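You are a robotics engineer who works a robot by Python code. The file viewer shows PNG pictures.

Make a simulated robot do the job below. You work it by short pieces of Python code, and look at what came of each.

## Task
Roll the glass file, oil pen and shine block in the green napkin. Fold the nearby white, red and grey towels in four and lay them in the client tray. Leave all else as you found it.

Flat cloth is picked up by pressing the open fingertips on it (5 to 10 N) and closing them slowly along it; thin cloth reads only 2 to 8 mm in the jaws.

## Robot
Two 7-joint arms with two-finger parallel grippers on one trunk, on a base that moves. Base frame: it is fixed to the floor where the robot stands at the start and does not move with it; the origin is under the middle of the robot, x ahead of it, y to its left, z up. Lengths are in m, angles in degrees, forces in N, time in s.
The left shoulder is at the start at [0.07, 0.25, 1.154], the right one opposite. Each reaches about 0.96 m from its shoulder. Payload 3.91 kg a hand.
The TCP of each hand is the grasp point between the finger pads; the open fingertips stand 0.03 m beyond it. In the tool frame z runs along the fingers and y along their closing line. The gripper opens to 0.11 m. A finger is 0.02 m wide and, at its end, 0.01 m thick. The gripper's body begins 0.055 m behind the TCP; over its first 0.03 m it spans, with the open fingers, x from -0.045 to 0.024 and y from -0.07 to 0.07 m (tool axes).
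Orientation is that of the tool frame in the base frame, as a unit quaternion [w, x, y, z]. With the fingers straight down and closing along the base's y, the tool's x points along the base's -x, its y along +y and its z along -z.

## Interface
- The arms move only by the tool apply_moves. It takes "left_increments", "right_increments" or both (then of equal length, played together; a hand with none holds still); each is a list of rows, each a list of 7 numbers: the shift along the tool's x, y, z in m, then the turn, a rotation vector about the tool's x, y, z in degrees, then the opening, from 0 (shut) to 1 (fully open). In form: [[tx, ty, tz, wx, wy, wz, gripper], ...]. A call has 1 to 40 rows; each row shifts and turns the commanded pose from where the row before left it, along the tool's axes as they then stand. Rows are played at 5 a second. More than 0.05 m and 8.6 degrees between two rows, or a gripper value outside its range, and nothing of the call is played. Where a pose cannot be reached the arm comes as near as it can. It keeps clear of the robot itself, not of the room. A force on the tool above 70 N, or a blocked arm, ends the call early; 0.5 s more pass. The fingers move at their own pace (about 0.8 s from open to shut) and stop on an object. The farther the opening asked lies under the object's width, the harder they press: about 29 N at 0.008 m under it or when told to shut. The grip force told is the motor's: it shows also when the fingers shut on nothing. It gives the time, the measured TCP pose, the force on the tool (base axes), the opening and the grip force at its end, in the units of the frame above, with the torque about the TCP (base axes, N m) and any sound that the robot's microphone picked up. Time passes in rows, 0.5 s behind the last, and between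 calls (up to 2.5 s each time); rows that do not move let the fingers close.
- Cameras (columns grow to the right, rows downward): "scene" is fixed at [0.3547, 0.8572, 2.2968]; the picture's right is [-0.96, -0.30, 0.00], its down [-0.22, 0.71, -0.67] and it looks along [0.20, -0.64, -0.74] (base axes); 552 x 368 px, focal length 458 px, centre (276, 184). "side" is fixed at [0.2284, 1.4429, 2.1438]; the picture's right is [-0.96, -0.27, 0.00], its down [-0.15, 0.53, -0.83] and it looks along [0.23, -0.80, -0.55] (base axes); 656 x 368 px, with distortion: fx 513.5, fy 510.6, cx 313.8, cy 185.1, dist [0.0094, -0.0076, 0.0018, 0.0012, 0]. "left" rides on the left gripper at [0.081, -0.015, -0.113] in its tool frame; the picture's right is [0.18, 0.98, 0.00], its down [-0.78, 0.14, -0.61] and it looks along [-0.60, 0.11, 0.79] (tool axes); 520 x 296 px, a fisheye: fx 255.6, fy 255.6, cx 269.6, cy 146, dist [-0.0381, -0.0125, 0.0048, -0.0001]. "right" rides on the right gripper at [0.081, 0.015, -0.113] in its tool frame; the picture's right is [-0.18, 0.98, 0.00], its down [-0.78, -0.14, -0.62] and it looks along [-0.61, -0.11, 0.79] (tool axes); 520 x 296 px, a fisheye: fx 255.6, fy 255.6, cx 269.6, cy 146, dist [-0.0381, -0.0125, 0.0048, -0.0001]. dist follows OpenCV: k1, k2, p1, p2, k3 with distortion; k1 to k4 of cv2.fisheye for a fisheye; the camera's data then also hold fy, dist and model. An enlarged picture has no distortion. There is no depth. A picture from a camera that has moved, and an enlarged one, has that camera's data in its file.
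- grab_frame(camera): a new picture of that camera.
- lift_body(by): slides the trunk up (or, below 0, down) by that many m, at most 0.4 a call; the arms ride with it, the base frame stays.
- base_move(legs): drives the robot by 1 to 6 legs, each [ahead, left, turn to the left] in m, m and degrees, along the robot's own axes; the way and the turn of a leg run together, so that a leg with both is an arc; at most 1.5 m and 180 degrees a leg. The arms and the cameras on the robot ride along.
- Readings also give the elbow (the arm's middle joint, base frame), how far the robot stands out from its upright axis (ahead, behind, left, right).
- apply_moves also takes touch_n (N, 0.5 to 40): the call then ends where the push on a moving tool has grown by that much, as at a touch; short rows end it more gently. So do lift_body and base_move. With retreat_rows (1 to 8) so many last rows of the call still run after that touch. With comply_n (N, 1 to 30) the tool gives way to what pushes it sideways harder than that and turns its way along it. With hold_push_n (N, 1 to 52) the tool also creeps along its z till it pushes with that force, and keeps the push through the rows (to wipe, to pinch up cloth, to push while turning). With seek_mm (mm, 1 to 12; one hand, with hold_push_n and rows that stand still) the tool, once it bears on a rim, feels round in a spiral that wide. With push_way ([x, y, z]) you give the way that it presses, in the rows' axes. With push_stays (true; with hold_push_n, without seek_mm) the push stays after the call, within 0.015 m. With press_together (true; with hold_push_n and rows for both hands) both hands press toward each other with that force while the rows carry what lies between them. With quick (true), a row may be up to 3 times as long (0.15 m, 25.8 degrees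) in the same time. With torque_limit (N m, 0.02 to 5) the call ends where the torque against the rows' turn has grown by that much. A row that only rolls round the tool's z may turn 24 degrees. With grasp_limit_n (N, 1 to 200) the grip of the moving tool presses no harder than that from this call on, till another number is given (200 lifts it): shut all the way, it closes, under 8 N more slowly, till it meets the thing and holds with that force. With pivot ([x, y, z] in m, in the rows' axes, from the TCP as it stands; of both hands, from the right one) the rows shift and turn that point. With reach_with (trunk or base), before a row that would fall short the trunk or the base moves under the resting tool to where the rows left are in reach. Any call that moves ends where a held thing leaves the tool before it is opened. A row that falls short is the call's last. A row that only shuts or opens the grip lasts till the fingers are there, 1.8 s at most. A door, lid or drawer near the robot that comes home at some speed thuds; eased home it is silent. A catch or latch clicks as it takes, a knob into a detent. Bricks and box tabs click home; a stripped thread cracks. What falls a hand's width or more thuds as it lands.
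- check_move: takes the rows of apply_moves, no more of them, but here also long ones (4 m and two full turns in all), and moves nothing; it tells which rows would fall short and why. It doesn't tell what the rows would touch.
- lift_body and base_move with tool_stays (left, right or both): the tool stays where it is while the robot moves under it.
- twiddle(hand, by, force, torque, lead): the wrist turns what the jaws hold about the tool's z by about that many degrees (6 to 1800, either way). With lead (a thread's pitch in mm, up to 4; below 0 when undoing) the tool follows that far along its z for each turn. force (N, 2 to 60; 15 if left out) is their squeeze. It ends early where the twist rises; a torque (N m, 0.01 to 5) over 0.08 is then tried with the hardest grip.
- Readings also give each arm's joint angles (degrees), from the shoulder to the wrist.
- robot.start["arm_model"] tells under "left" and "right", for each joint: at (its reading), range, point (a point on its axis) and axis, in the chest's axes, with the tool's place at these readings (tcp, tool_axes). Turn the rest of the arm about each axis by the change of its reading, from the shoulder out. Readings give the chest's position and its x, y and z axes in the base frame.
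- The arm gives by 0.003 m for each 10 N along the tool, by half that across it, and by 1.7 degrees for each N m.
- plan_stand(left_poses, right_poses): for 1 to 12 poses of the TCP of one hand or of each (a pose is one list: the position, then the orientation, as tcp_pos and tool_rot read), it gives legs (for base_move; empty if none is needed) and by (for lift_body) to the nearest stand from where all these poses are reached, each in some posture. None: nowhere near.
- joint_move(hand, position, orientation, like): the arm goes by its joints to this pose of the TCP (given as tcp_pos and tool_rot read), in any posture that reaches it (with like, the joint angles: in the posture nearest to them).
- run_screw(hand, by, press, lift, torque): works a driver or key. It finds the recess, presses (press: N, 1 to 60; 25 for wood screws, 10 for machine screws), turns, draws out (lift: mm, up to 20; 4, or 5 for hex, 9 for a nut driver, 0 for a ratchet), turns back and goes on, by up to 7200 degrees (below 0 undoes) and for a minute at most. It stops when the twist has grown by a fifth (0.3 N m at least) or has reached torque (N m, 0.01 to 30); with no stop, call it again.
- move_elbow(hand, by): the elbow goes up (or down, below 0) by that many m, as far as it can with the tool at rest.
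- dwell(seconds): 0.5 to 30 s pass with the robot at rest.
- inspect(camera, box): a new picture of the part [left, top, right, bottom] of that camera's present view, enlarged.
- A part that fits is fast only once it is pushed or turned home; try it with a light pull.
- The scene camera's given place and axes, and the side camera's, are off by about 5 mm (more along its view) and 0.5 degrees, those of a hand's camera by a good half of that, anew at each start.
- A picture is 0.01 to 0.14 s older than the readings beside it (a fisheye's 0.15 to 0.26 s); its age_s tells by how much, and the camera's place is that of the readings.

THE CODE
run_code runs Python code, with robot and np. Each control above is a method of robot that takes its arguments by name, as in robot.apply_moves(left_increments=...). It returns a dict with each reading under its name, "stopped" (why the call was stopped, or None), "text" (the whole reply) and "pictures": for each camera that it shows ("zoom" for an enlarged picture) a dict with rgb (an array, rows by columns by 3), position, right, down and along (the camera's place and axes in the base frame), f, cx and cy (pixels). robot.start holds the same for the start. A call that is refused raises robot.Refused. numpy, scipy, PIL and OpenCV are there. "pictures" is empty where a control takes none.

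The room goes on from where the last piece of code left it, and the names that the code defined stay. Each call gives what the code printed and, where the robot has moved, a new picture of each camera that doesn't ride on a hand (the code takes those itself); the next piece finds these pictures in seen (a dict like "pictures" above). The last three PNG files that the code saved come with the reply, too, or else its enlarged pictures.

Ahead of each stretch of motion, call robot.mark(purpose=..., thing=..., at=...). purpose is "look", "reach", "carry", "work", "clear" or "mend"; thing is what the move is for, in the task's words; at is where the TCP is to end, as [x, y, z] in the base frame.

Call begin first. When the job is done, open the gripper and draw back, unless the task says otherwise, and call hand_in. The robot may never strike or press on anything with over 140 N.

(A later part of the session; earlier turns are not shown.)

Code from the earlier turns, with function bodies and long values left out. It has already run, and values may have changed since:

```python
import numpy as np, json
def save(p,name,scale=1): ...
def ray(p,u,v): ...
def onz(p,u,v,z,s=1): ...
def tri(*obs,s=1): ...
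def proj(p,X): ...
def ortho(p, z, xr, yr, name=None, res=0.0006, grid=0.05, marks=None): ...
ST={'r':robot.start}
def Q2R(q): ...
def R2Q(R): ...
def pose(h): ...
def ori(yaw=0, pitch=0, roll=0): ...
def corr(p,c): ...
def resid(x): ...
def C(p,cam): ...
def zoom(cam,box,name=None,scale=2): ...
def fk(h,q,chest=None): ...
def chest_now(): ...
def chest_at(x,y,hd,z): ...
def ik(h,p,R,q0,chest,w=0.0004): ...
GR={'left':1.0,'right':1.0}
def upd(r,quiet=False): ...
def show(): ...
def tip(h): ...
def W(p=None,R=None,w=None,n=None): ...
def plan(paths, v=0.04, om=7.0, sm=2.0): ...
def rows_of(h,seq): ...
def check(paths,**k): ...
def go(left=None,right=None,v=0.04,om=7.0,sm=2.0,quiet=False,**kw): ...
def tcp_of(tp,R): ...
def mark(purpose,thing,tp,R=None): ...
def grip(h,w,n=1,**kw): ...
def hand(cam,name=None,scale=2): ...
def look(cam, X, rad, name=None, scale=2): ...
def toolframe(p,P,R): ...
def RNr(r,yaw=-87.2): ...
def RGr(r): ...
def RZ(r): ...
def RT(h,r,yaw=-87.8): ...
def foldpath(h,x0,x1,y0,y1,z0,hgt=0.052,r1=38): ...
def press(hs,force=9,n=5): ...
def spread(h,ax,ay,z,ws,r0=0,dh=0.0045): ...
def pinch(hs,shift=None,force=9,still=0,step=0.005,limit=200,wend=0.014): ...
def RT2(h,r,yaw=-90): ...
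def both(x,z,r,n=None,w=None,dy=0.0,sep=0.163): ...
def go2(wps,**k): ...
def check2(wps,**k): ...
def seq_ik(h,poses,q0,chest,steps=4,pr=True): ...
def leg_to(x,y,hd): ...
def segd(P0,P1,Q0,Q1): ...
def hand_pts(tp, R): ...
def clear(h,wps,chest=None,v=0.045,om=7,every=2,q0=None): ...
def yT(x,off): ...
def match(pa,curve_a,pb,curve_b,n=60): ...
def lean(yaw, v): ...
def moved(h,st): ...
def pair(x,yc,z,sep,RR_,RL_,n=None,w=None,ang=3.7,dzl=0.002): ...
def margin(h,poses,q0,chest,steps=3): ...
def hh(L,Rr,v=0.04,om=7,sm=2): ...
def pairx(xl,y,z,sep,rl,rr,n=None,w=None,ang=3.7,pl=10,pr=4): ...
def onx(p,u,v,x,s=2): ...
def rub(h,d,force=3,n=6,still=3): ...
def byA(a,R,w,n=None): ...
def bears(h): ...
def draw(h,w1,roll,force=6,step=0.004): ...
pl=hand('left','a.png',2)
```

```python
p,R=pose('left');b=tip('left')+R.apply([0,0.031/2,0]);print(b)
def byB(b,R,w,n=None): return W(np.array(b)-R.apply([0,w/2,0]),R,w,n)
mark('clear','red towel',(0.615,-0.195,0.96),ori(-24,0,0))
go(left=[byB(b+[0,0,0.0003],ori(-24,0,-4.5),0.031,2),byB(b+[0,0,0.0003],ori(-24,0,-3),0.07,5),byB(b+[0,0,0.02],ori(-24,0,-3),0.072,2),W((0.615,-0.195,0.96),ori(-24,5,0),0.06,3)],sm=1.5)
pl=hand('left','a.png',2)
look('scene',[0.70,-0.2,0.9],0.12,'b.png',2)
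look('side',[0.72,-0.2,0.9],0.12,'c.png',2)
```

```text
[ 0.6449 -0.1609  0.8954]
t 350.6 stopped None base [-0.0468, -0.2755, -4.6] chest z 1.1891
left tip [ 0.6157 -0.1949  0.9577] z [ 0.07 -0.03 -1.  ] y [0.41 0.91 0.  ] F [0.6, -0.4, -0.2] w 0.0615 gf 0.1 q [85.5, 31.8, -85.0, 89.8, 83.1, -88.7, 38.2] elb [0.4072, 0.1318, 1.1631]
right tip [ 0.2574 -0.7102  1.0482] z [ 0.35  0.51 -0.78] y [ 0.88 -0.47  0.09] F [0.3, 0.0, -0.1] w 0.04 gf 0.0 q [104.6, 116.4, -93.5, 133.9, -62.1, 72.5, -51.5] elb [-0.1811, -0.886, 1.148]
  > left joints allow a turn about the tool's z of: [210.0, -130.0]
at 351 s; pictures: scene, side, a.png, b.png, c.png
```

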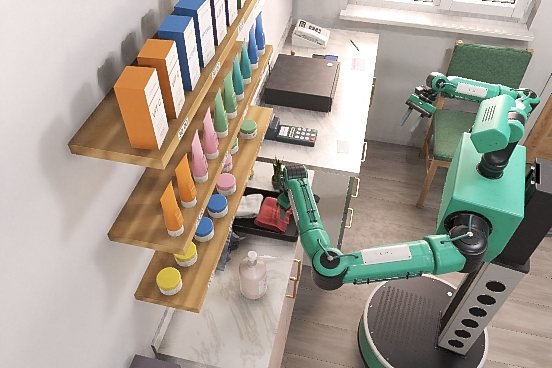

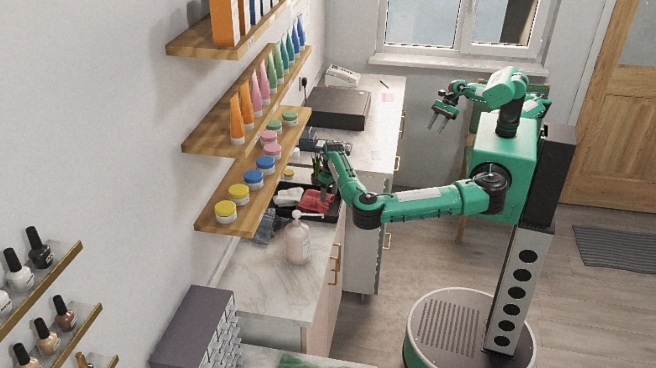

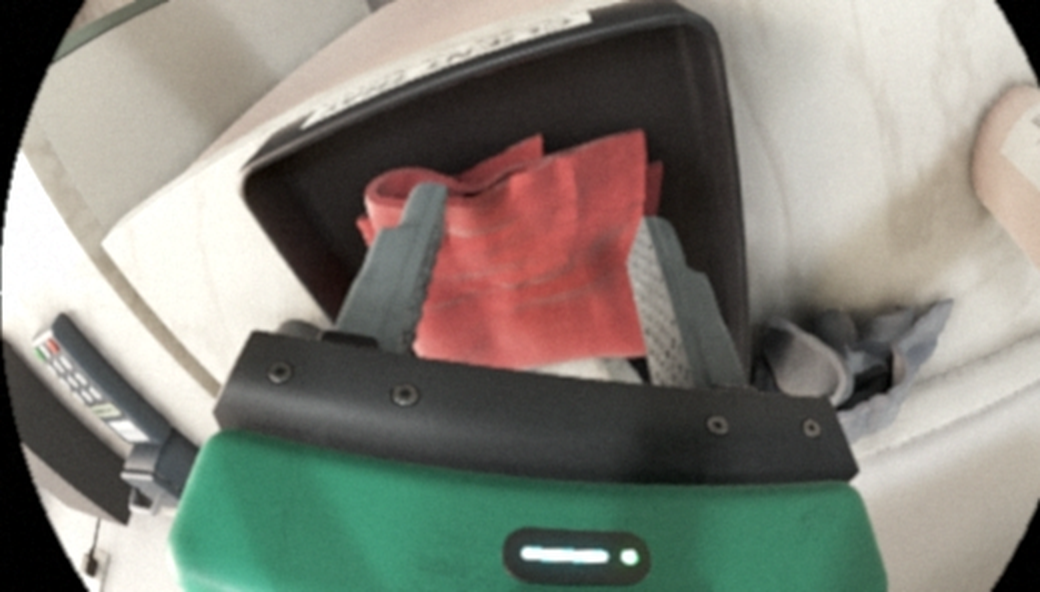

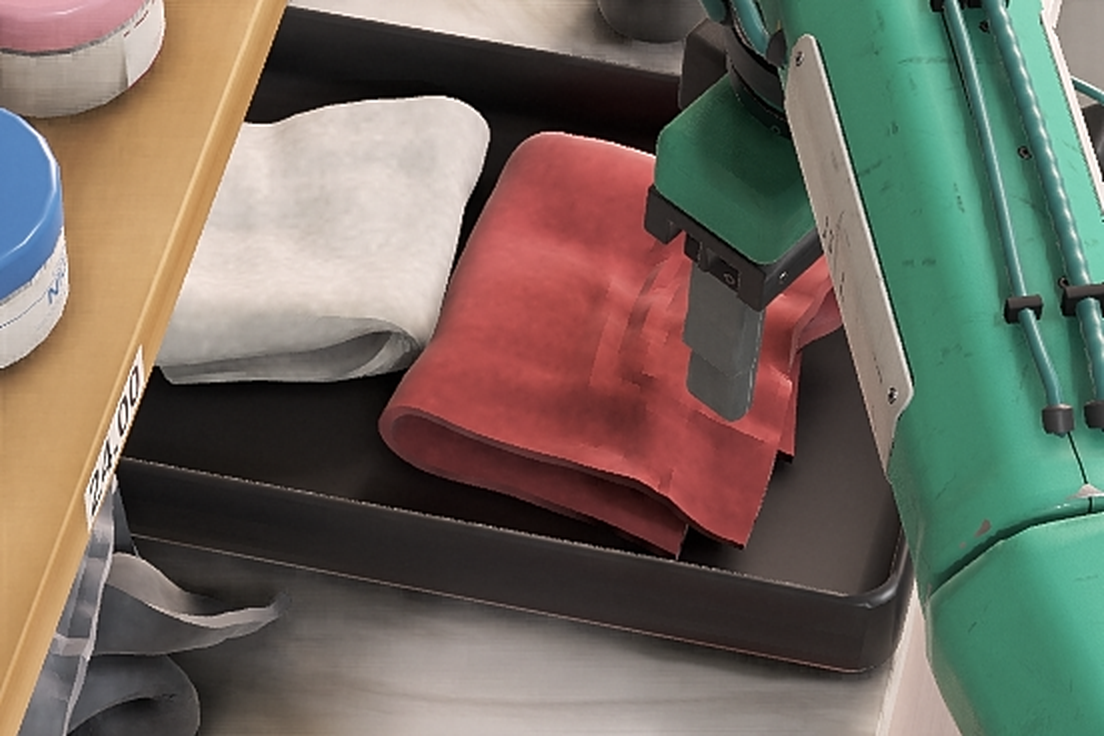

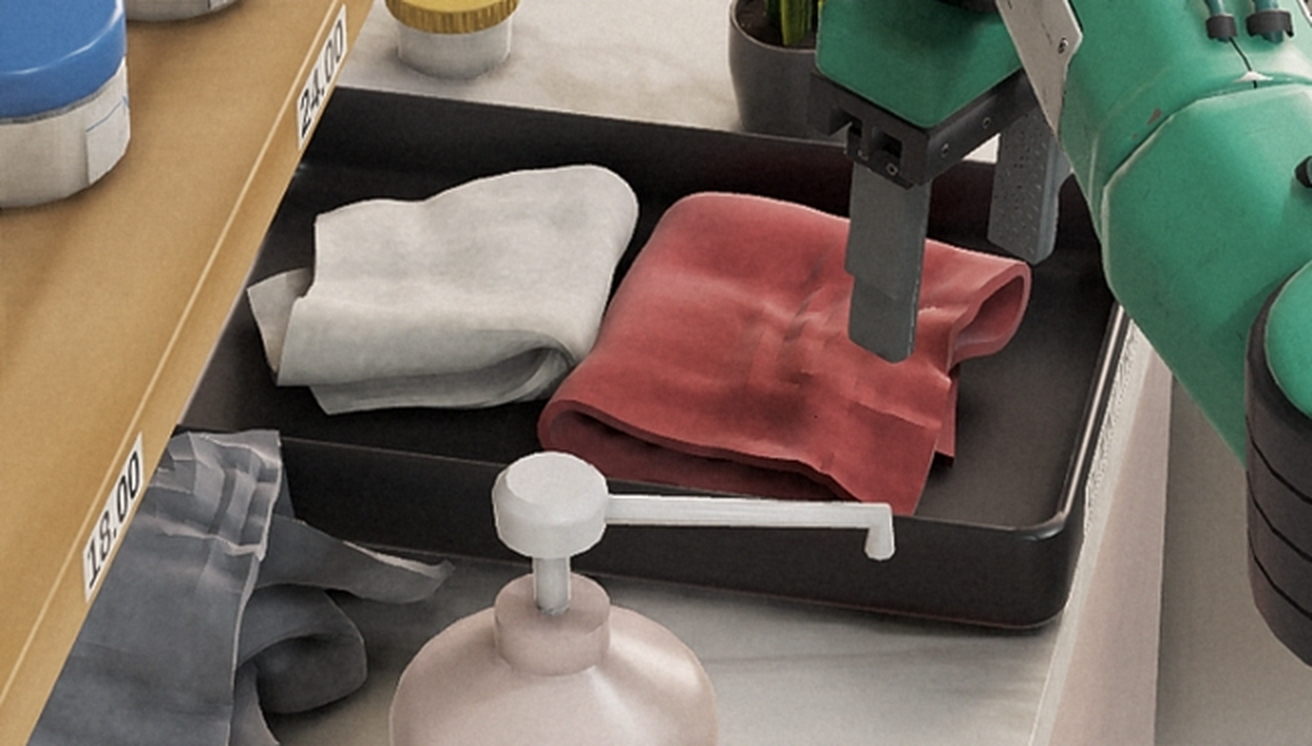

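```python
z=zoom('left',[160,40,350,190],'a.png',2)
ortho(z,0.892,(0.58,0.70),(-0.31,-0.13),'b.png',res=0.00018,grid=0.02)
look('scene',[0.635,-0.19,0.9],0.05,'c.png',2)
```

```text
at 351 s; pictures: a.png, b.png, c.png
```

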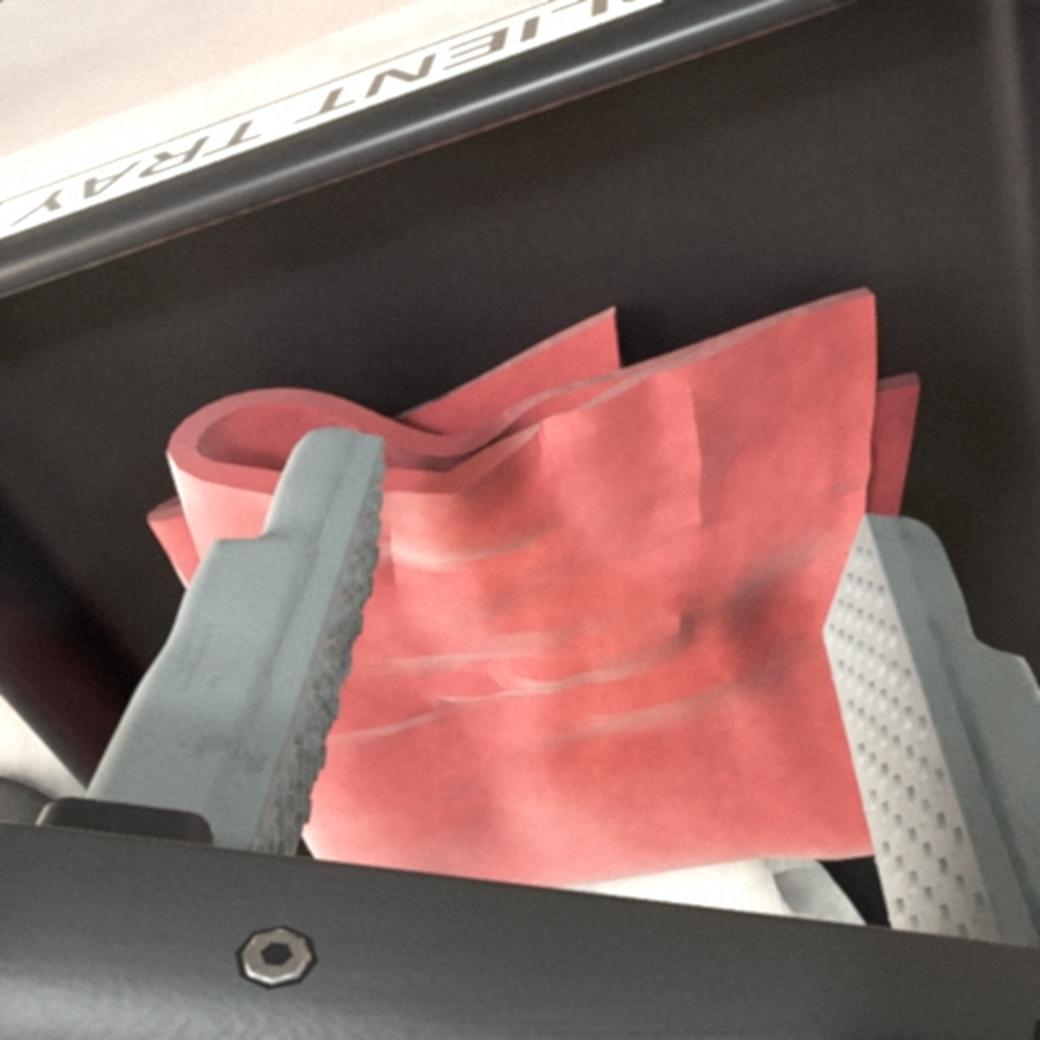

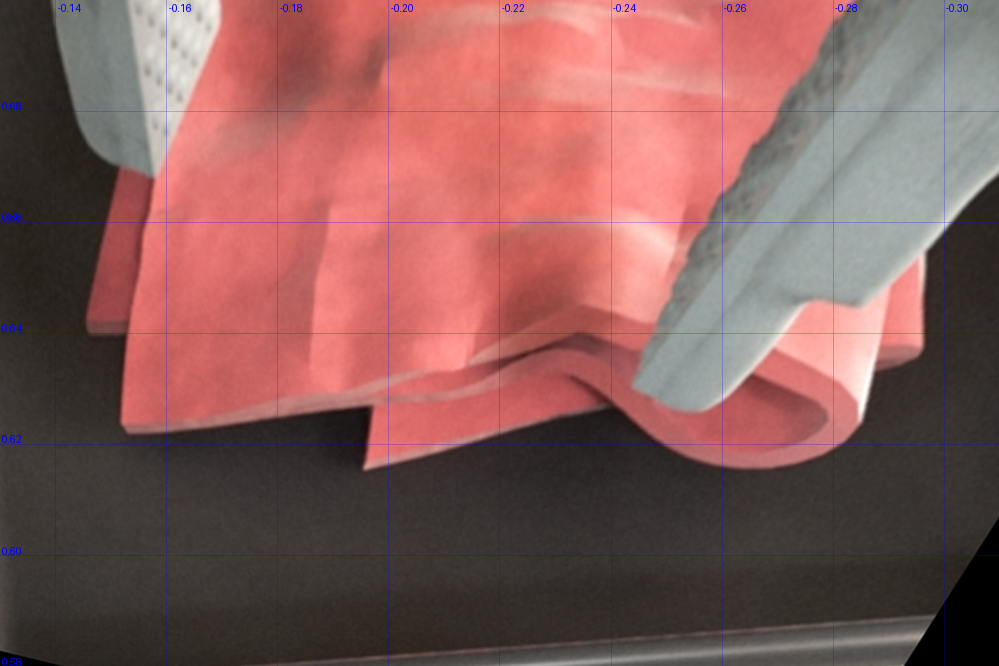

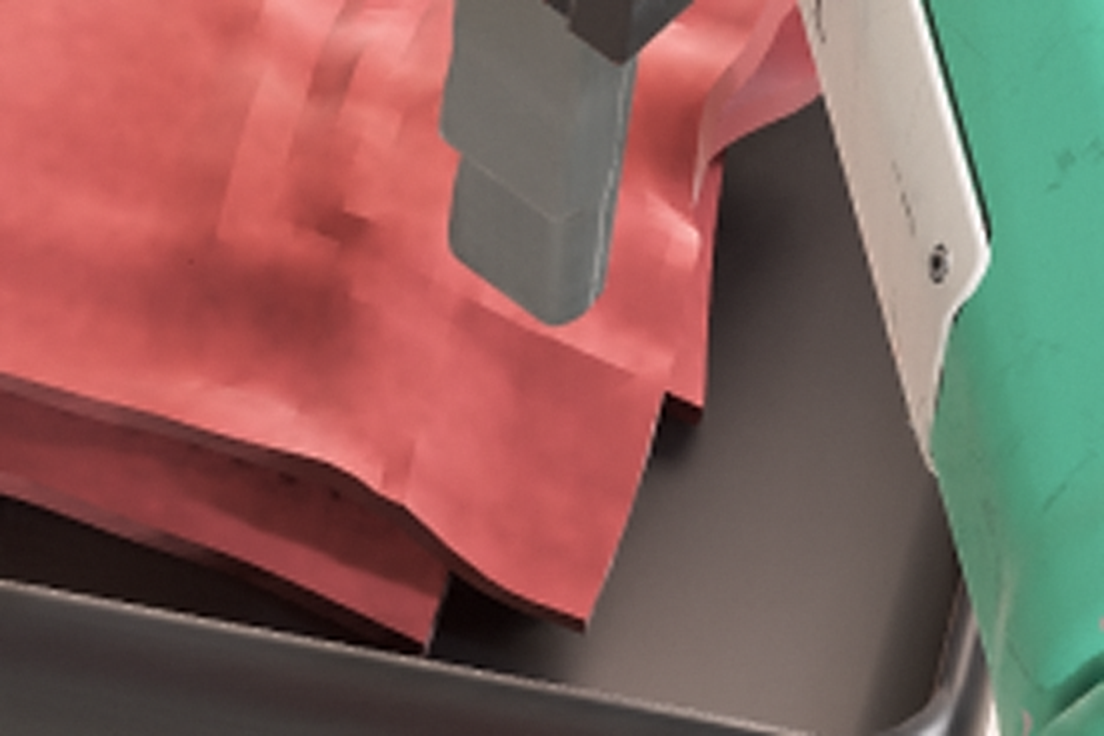

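```python
zl=look('left',[0.79,-0.04,0.9],0.11,'a.png',2)
zs=look('scene',[0.79,-0.04,0.9],0.08,'b.png',2)
zd=look('side',[0.80,-0.03,0.9],0.09,'c.png',2)
for z_ in (zl,zs,zd): print(proj(z_,[0.762,-0.09,0.90])*2)
```

```text
[[186.6786 426.1492]]
[[766.138  233.8895]]
[[882.3208 260.2873]]
at 351 s; pictures: a.png, b.png, c.png
```

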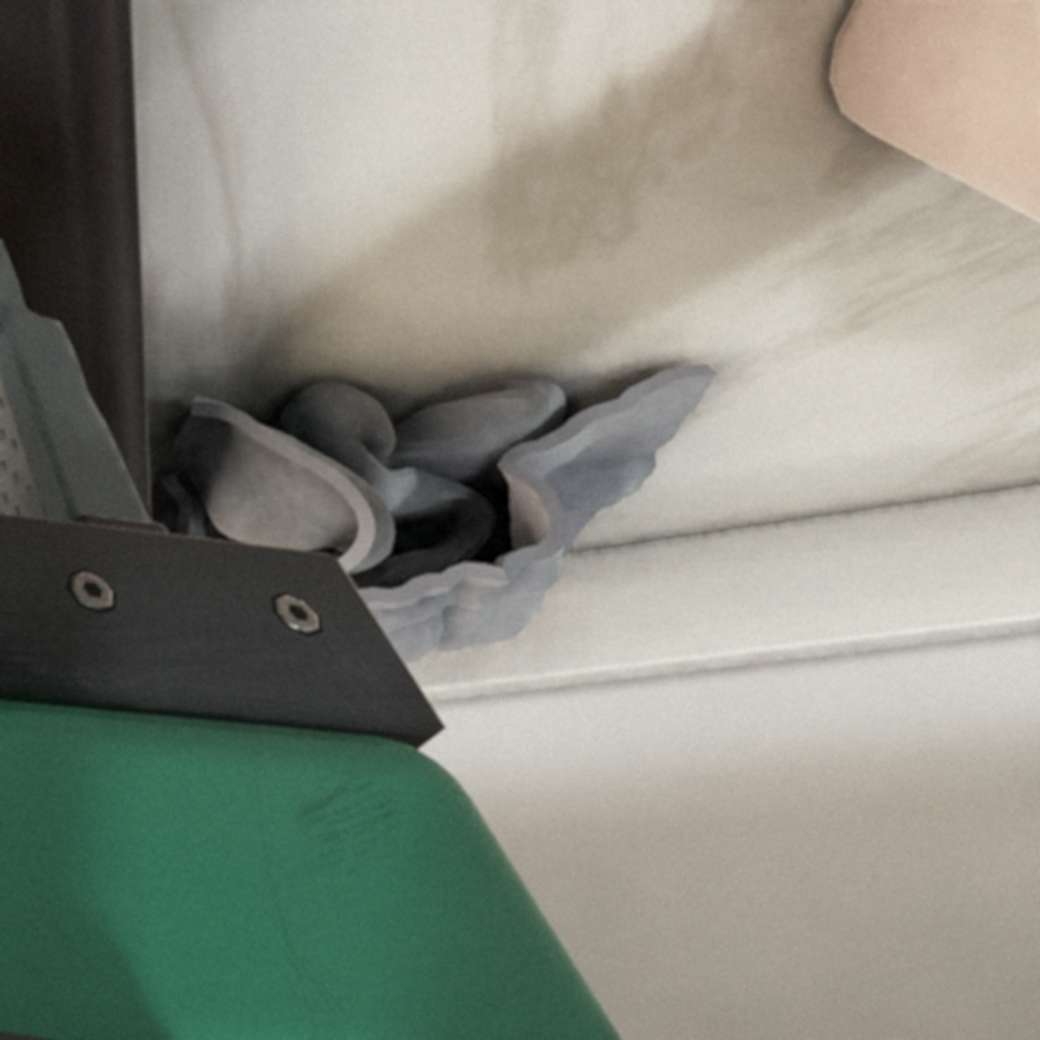

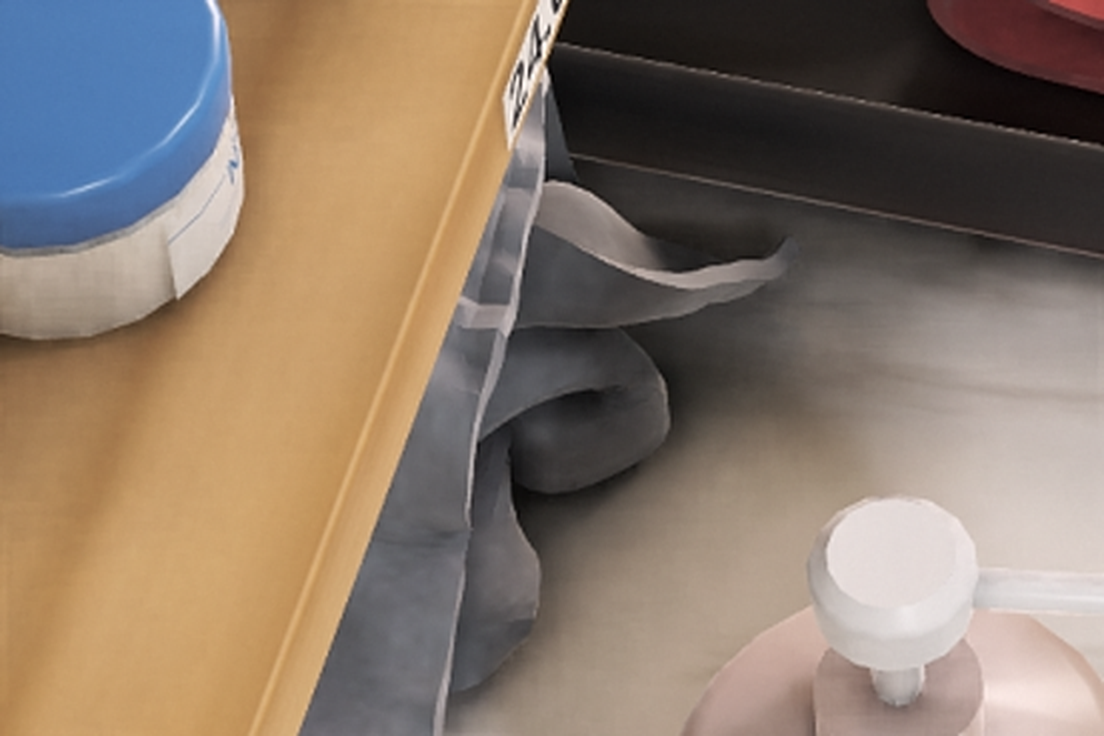

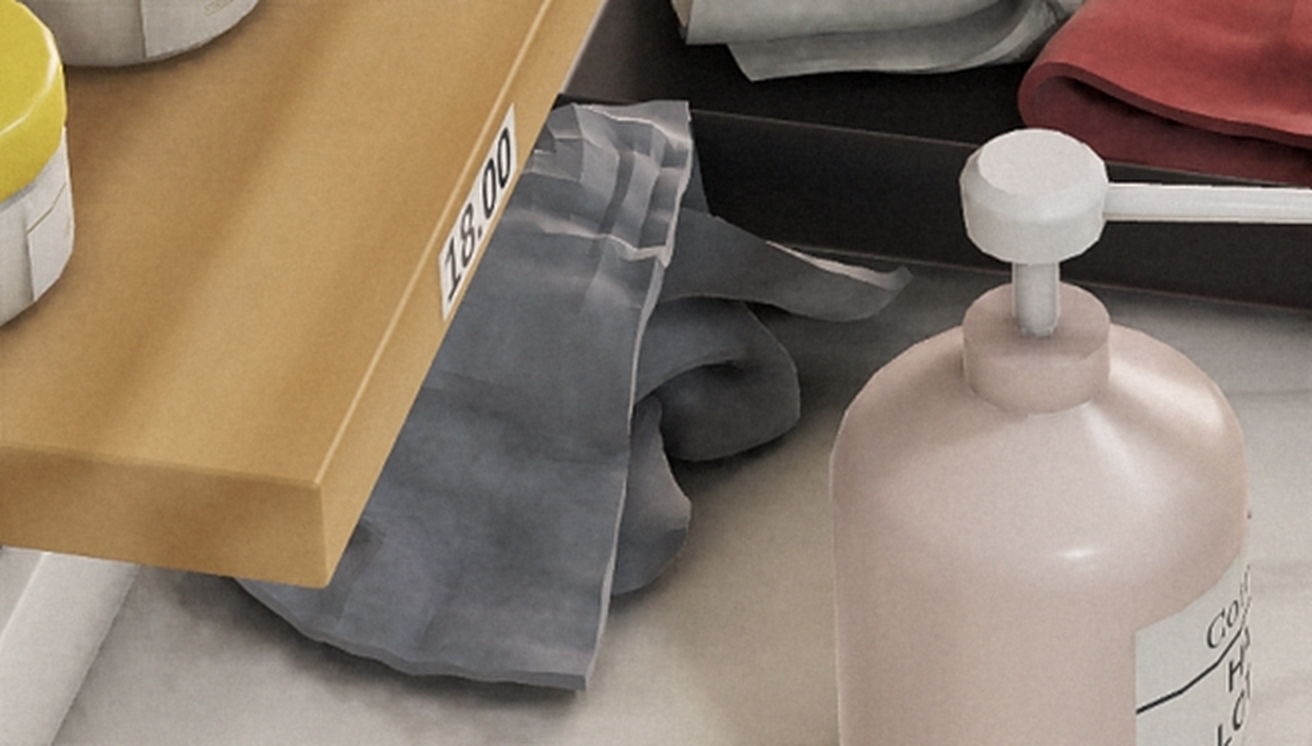

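```python
G2,e=tri((zl,200,403),(zs,790,242),(zd,905,270),s=2);print(G2,e)
G1,e=tri((zl,712,372),(zd,585,683),s=2);print(G1,e)
up_l=[(200,403),(240,418),(290,445),(335,475),(365,505),(375,530)]
up_s=[(790,242),(770,268),(720,275),(680,282),(640,275),(600,255),(560,235),(535,222)]
match(zs,up_s,zl,up_l)
lo_l=[(195,410),(182,430),(175,452),(178,470),(190,490)]
lo_s=[(790,255),(770,285),(730,300),(690,315),(640,322)]
match(zs,lo_s,zl,lo_l)
```

```text
[ 0.7549 -0.0875  0.8999] [0.0028, 0.0022, 0.0007]
[0.7815 0.0735 0.8926] [0.0003, 0.0003]
(790, 242) [330. 472.] (array([ 0.746 , -0.0648,  0.9366]), [0.0, 0.0])
(770, 268) [289. 444.] (array([ 0.7525, -0.0681,  0.9202]), [0.0, 0.0])
(720, 275) [336. 476.] (array([ 0.7596, -0.0574,  0.9288]), [0.0001, 0.0001])
(680, 282) [352. 492.] (array([ 0.7667, -0.0522,  0.9302]), [0.0001, 0.0001])
(640, 275) [371. 519.] (array([ 0.774 , -0.048 ,  0.9356]), [0.0001, 0.0001])
(600, 255) [375. 530.] (array([ 0.7815, -0.047 ,  0.9371]), [0.0024, 0.0024])
(560, 235) [375. 530.] (array([ 0.7888, -0.0466,  0.9362]), [0.0062, 0.0062])
(535, 222) [375. 530.] (array([ 0.7933, -0.0464,  0.9357]), [0.0086, 0.0086])
(790, 255) [195. 410.] (array([ 0.7559, -0.0874,  0.8984]), [0.0001, 0.0001])
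(770, 285) [195. 410.] (array([ 0.7607, -0.0843,  0.8923]), [0.002, 0.002])
(730, 300) [195. 410.] (array([ 0.7691, -0.0817,  0.8858]), [0.0014, 0.0014])
(690, 315) [195. 410.] (array([ 0.7776, -0.0791,  0.8793]), [0.0008, 0.0008])
(640, 322) [192. 415.] (array([ 0.7888, -0.0775,  0.8729]), [0.0, 0.0])
at 351 s; pictures: none, as the robot has not moved
```

```python
zd=look('side',[0.81,-0.23,0.9],0.065,'a.png',2)
zs=look('scene',[0.79,-0.23,0.9],0.08,'b.png',2)
for X in [(0.85,-0.265,0.895),(0.865,-0.222,0.895)]: print(proj(zd,X)*2)
ortho(zd,0.895,(0.72,0.89),(-0.33,-0.13),'c.png',res=0.00022,grid=0.02)
```

```text
[[508.8218 255.4308]]
[[350.1427 374.9525]]
at 351 s; pictures: a.png, b.png, c.png
```

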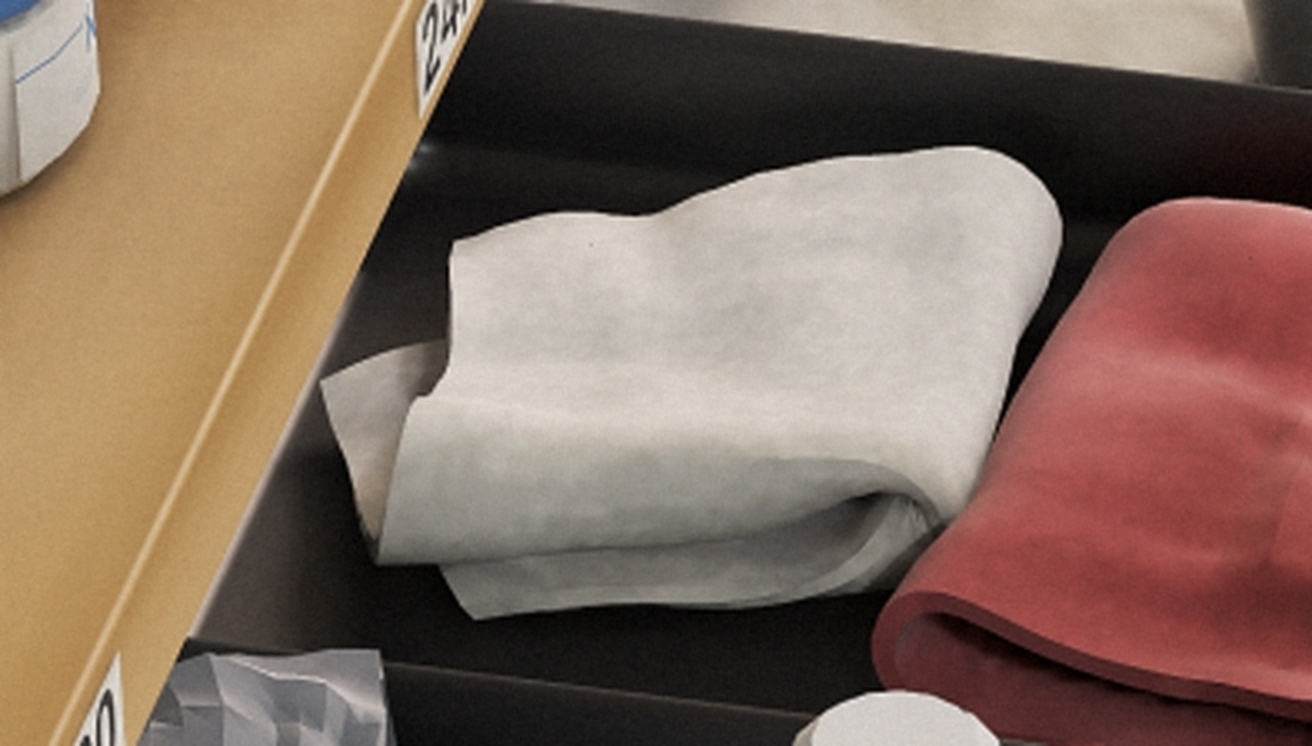

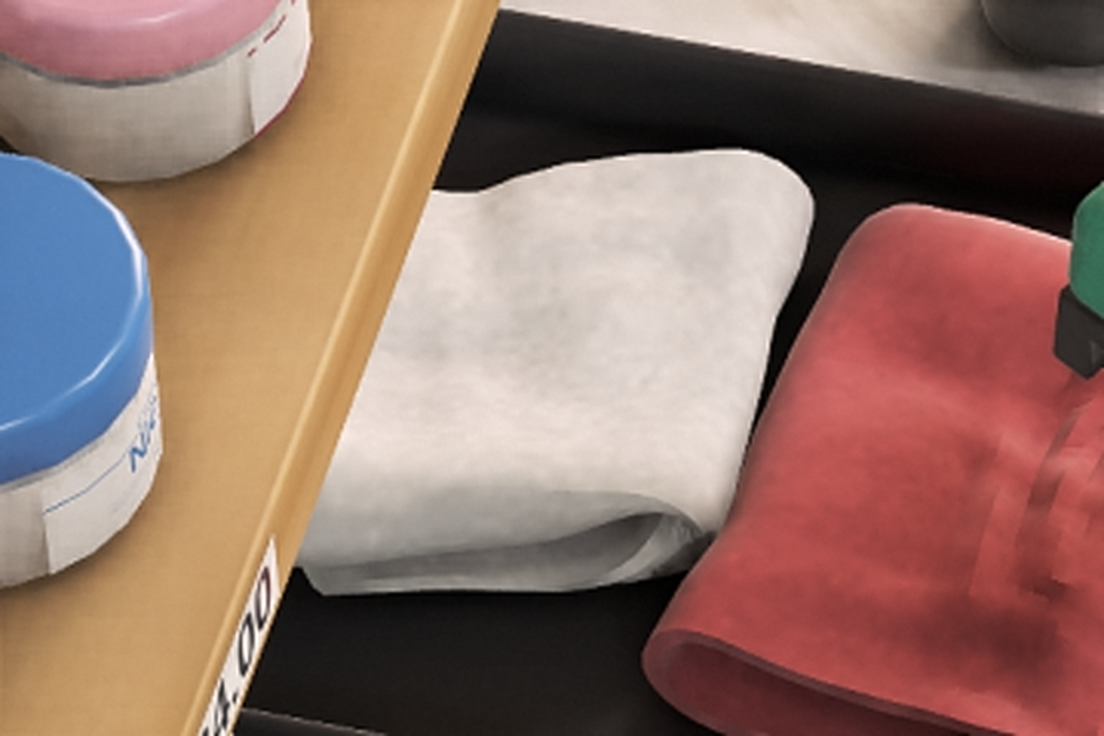

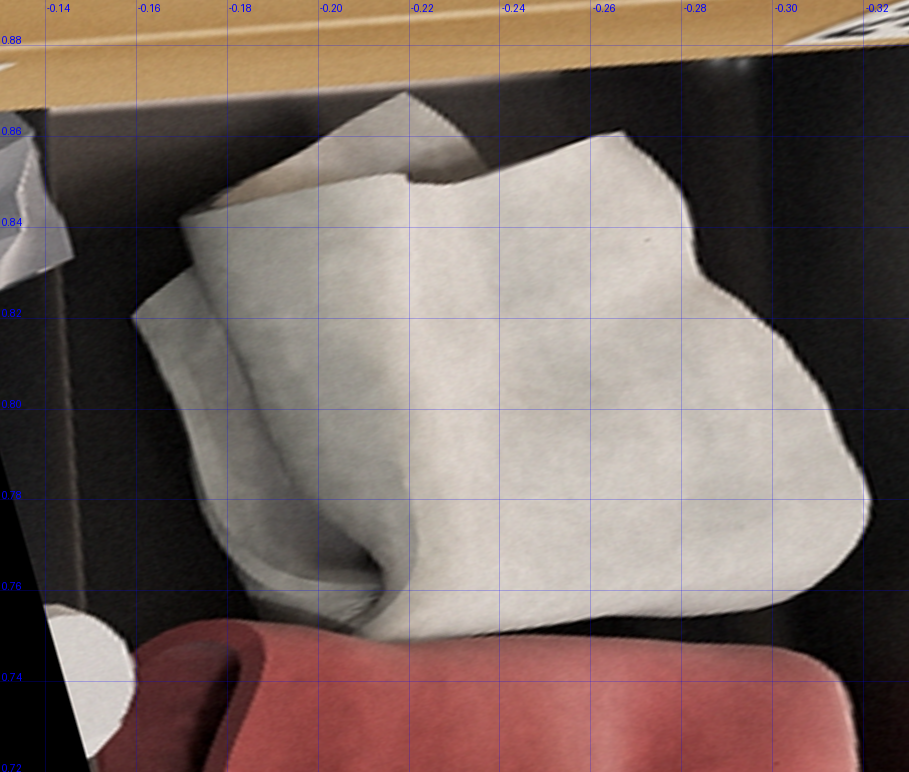

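```python
Rw=ori(2,35,0)
wps=[W((0.70,-0.225,0.975),ori(-10,22,0),0.05),W((0.80,-0.245,0.955),ori(2,35,0),0.042),W((0.835,-0.247,0.928),Rw,0.042,3)]
check({'left':wps}); clear('left',wps)
out=[W((0.838,-0.247,0.90),Rw),W((0.80,-0.24,0.98),ori(2,45,0)),W((0.72,-0.22,1.07),ori(-10,45,0)),W((0.63,-0.19,1.17),ori(-35,35,0)),W((0.52,-0.12,1.22),ori(-60,25,0)),W((0.42,-0.10,1.22),ori(-86,20,0))]
clear('left',wps+out)
for c,r_ in hand_pts(np.array([0.838,-0.247,0.899]),Rw): print(c.round(3),r_)
print(ST['r']['text'][:1500])
```

```text
11 rows: every row is in reach
end q [ 82.  13. -88.  54.  55. -64.  56.] joint margin 27.0
   nozzle (np.float64(0.076), 'fore', 4, array([0.424, 0.085, 1.162]))
   lotion (np.float64(0.158), 'fore', 10, array([0.438, 0.   , 1.138]))
   shelf (np.float64(0.028), 'fore', 8, array([0.438, 0.012, 1.143]))
   plant (np.float64(0.047), 'hand', 8, array([0.438, 0.012, 1.143]))
   roll (np.float64(0.442), 'upper', 0, array([0.408, 0.127, 1.164]))
   counter (np.float64(0.082), 'hand', 0, array([0.408, 0.127, 1.164]))
   chest (np.float64(0.417), 'upper', 0, array([0.408, 0.127, 1.164]))
   rim (np.float64(0.054), 'hand', 0, array([0.408, 0.127, 1.164]))
end q [101.  58. -63. 116. 119. -99. -13.] joint margin 16.0
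   nozzle (np.float64(0.076), 'fore', 4, array([0.424, 0.084, 1.162]))
   lotion (np.float64(0.155), 'fore', 10, array([0.436, 0.016, 1.135]))
   shelf (np.float64(0.028), 'fore', 8, array([0.438, 0.011, 1.142]))
   plant (np.float64(0.048), 'hand', 8, array([0.438, 0.011, 1.142]))
   roll (np.float64(0.434), 'upper', 27, array([0.292, 0.273, 1.243]))
   counter (np.float64(0.082), 'hand', 0, array([0.408, 0.127, 1.164]))
   chest (np.float64(0.417), 'upper', 0, array([0.408, 0.127, 1.164]))
   rim (np.float64(0.054), 'hand', 0, array([0.408, 0.127, 1.164]))
[ 0.835 -0.247  0.903] 0.012
[ 0.809 -0.248  0.94 ] 0.018
[ 0.815 -0.295  1.   ] 0.012
[ 0.79  -0.296  1.035] 0.012
[ 0.814 -0.248  1.   ] 0.012
[ 0.789 -0.249  1.035] 0.012
[ 0.812 -0.201  1.   ] 0.012
[ 0.787 -0.202  1.035] 0.012
[ 0.773 -0.296  0.97 ] 0.012
[ 0.748 -0.297  1.006] 0.012
[ 0.771 -0.249  0.97 ] 0.012
[ 0.746 -0.25   1.006] 0.012
[ 0.769 -0.202  0.97 ] 0.012
[ 0.745 -0.203  1.006] 0.012
[ 0.686 -0.267  0.969] 0.03
[ 0.685 -0.237  0.969] 0.03
[ 0.735 -0.251  1.046] 0.04
[ 0.712 -0.251  1.079] 0.04
t: 350.6
left_tcp_pos: [0.6135, -0.1939, 0.9876]
left_tool_rot: [0.04, 0.208, 0.977, -0.008]
left_wrist_force: [0.6, -0.4, -0.2]
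left_wrist_torque: [0.07, 0.08, 0.0]
left_gripper_width: 0.0615
left_gripper_force: 0.1
left_joint angles: [85.5, 31.8, -85.0, 89.8, 83.1, -88.7, 38.2]
left_elbow: [0.4072, 0.1318, 1.1631]
right_tcp_pos: [0.2468, -0.7256, 1.0717]
right_tool_rot: [-0.133, 0.804, 0.495, 0.302]
right_wrist_force: [0.3, 0.0, -0.1]
right_wrist_torque: [0.01, 0.0, 0.02]
right_gripper_width: 0.04
right_gripper_force: 0.0
right_joint angles: [104.6, 116.4, -93.5, 133.9, -62.1, 72.5, -51.5]
right_elbow: [-0.1811, -0.886, 1.148]
left joints allow a turn about the tool's z of: [210.0, -130.0]
trunk travel left (down, up): [-0.624, 0.316]
robot x, y, heading: [-0.0468, -0.2755, -4.6]
stands out: [0.7, 0.29, 0.52, 0.69]
chest position: [-0.0441, -0.2786, 1.1891]
chest axes: [[0.9968, -0.0803, -0.0027], [0.0803, 0.9968, 0.0011], [0.0026, -0.0013, 1.0]]
at 351 s; pictures: scene, side
```

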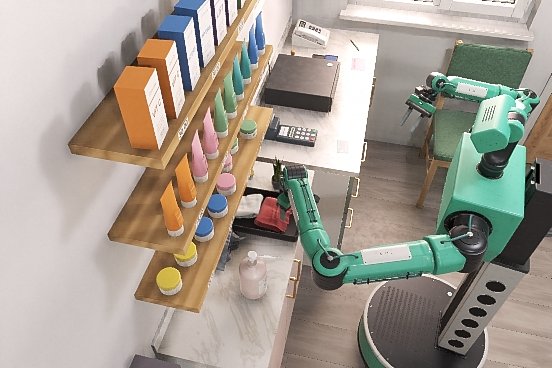

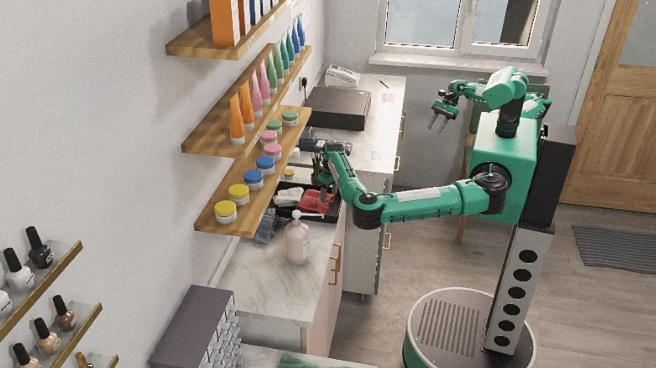

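```python
Rw=ori(2,39,0)
wps=[W((0.70,-0.222,0.96),ori(-8,25,0),0.05),W((0.785,-0.24,0.947),Rw,0.042),W((0.83,-0.245,0.925),Rw,0.042,3)]
clear('left',wps)
mark('mend','white towel',(0.838,-0.247,0.90),Rw)
go(left=wps)
zl=look('left',[0.83,-0.25,0.90],0.09,'a.png',2)
zd=look('side',[0.81,-0.23,0.92],0.085,'b.png',2)
look('side',[0.72,-0.23,1.1],0.2,'c.png',2)
```

```text
end q [ 81.  15. -88.  59.  49. -63.  61.] joint margin 27.0
   nozzle (np.float64(0.072), 'fore', 6, array([0.426, 0.071, 1.144]))
   lotion (np.float64(0.153), 'fore', 11, array([0.435, 0.016, 1.129]))
   shelf (np.float64(0.047), 'fore', 11, array([0.435, 0.016, 1.129]))
   plant (np.float64(0.048), 'hand', 10, array([0.435, 0.019, 1.13 ]))
   roll (np.float64(0.438), 'upper', 0, array([0.407, 0.128, 1.163]))
   counter (np.float64(0.081), 'hand', 0, array([0.407, 0.128, 1.163]))
   chest (np.float64(0.415), 'upper', 0, array([0.407, 0.128, 1.163]))
   rim (np.float64(0.052), 'hand', 0, array([0.407, 0.128, 1.163]))
t 353.6 stopped None base [-0.0468, -0.2755, -4.6] chest z 1.1888
left tip [ 0.8299 -0.2451  0.9254] z [ 0.63  0.03 -0.78] y [-0.04  1.    0.  ] F [0.2, -0.2, -0.3] w 0.0415 gf 0.0 q [80.9, 15.1, -87.5, 60.2, 48.4, -63.5, 61.4] elb [0.435, 0.02, 1.1282]
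right tip [ 0.2572 -0.7101  1.0482] z [ 0.35  0.51 -0.78] y [ 0.88 -0.47  0.09] F [0.1, -0.2, -0.1] w 0.04 gf 0.1 q [104.6, 116.4, -93.4, 134.0, -62.0, 72.6, -51.4] elb [-0.181, -0.8851, 1.148]
  > left joints allow a turn about the tool's z of: [240.0, -160.0]
at 354 s; pictures: scene, side, a.png, b.png, c.png
```

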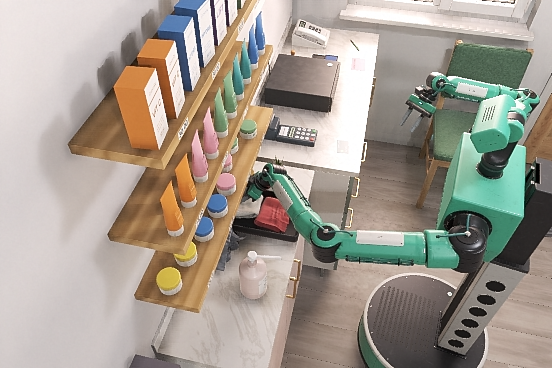

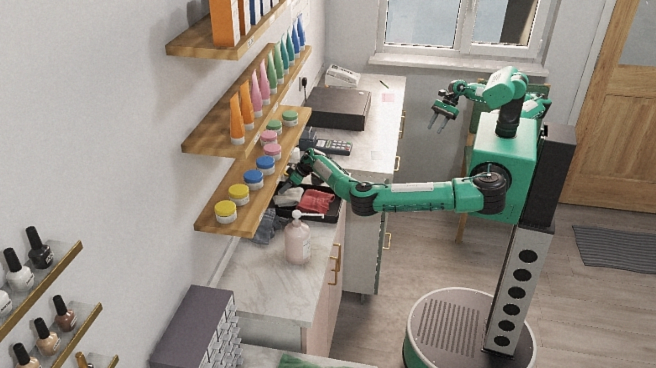

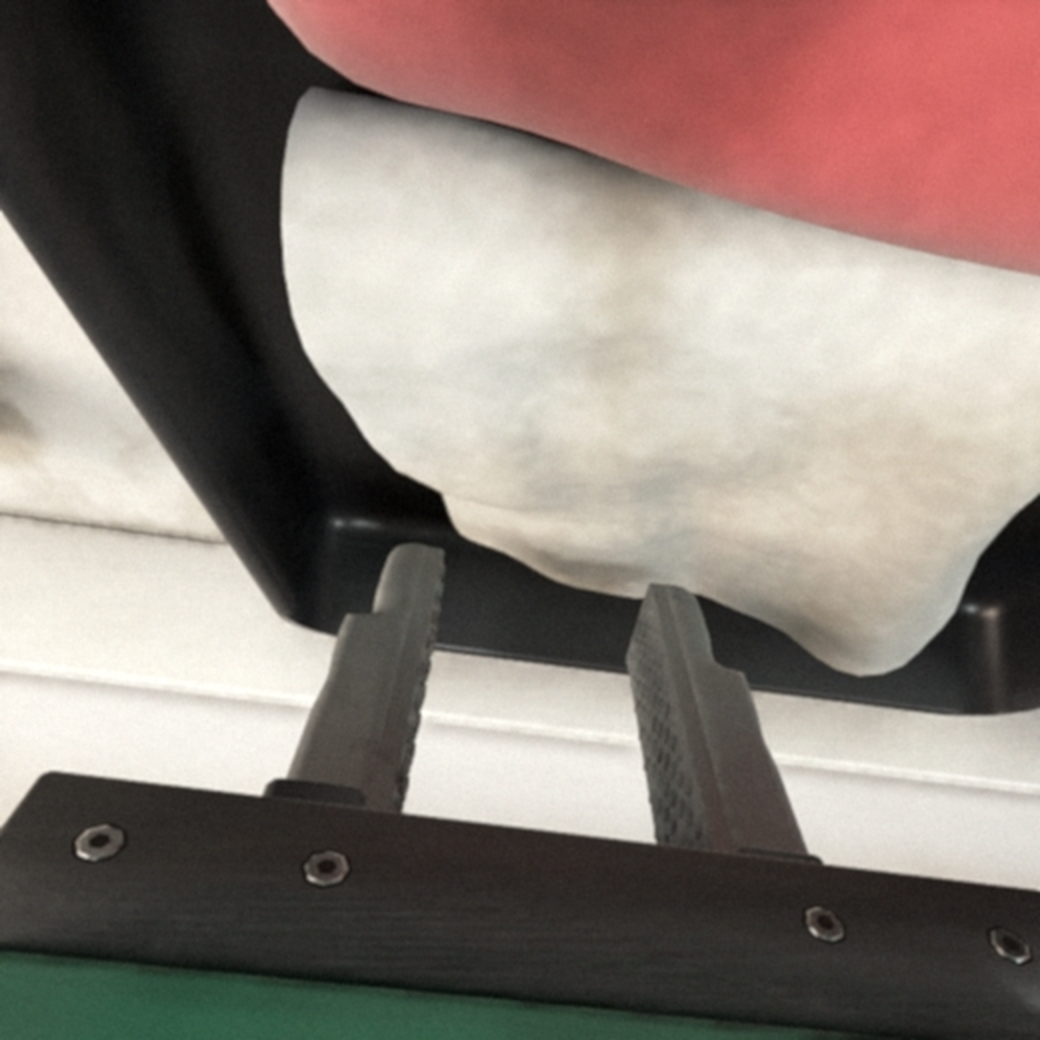

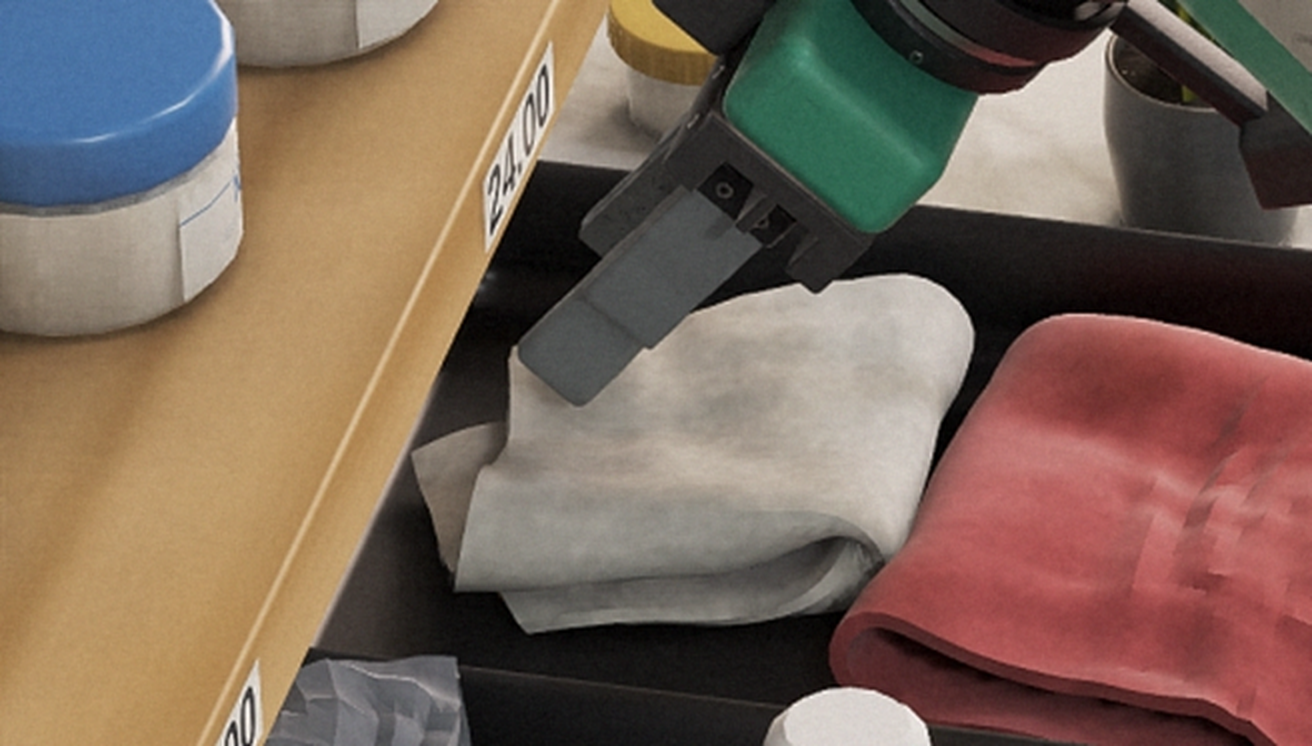

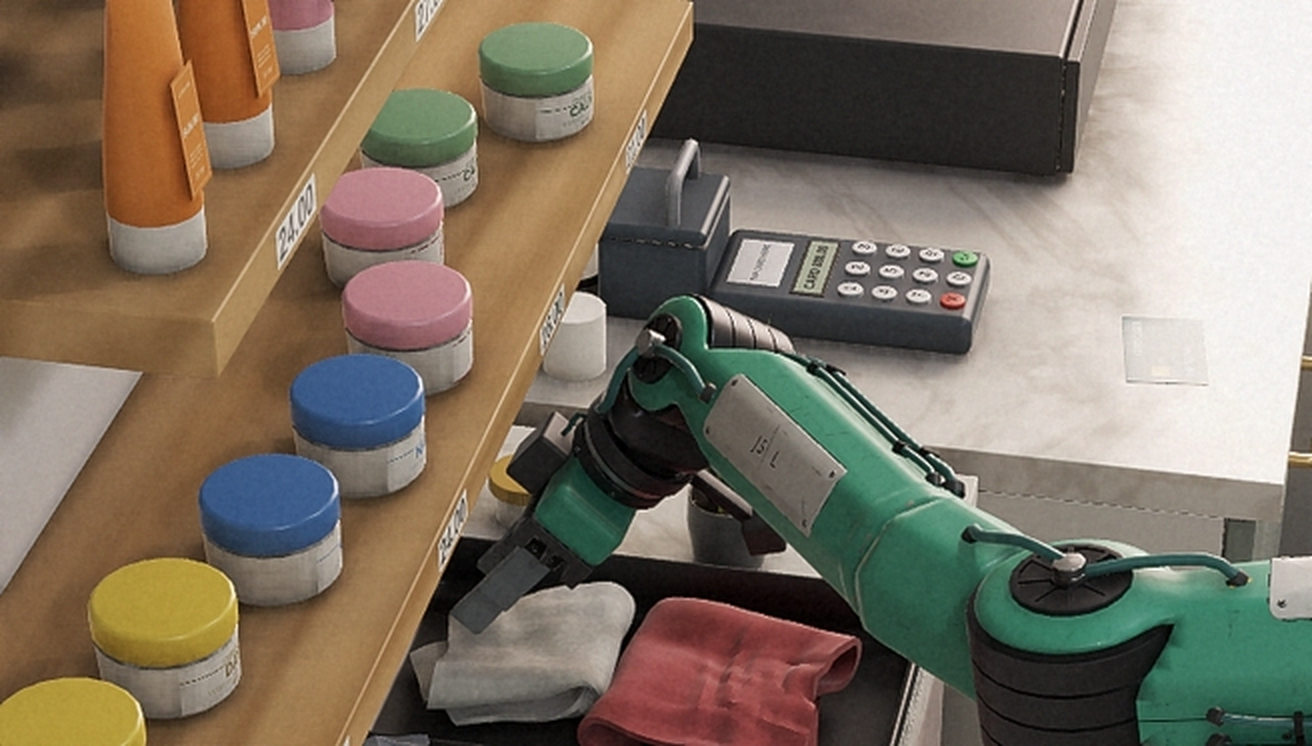

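```python
print(tri((zl,460,535),(zd,512,348),s=2))
for X in [(0.835,-0.266,0.892),(0.835,-0.224,0.895)]: print(proj(zl,X)*2,proj(zd,X)*2)
ortho(zl,0.90,(0.74,0.88),(-0.32,-0.16),'a.png',res=0.0002,grid=0.02)
```

```text
(array([ 0.8597, -0.2621,  0.8992]), [0.0012, 0.0012])
[[458.4849 450.9478]] [[615.3616 374.7394]]
[[637.1111 498.1183]] [[557.8532 462.9193]]
at 354 s; pictures: a.png
```

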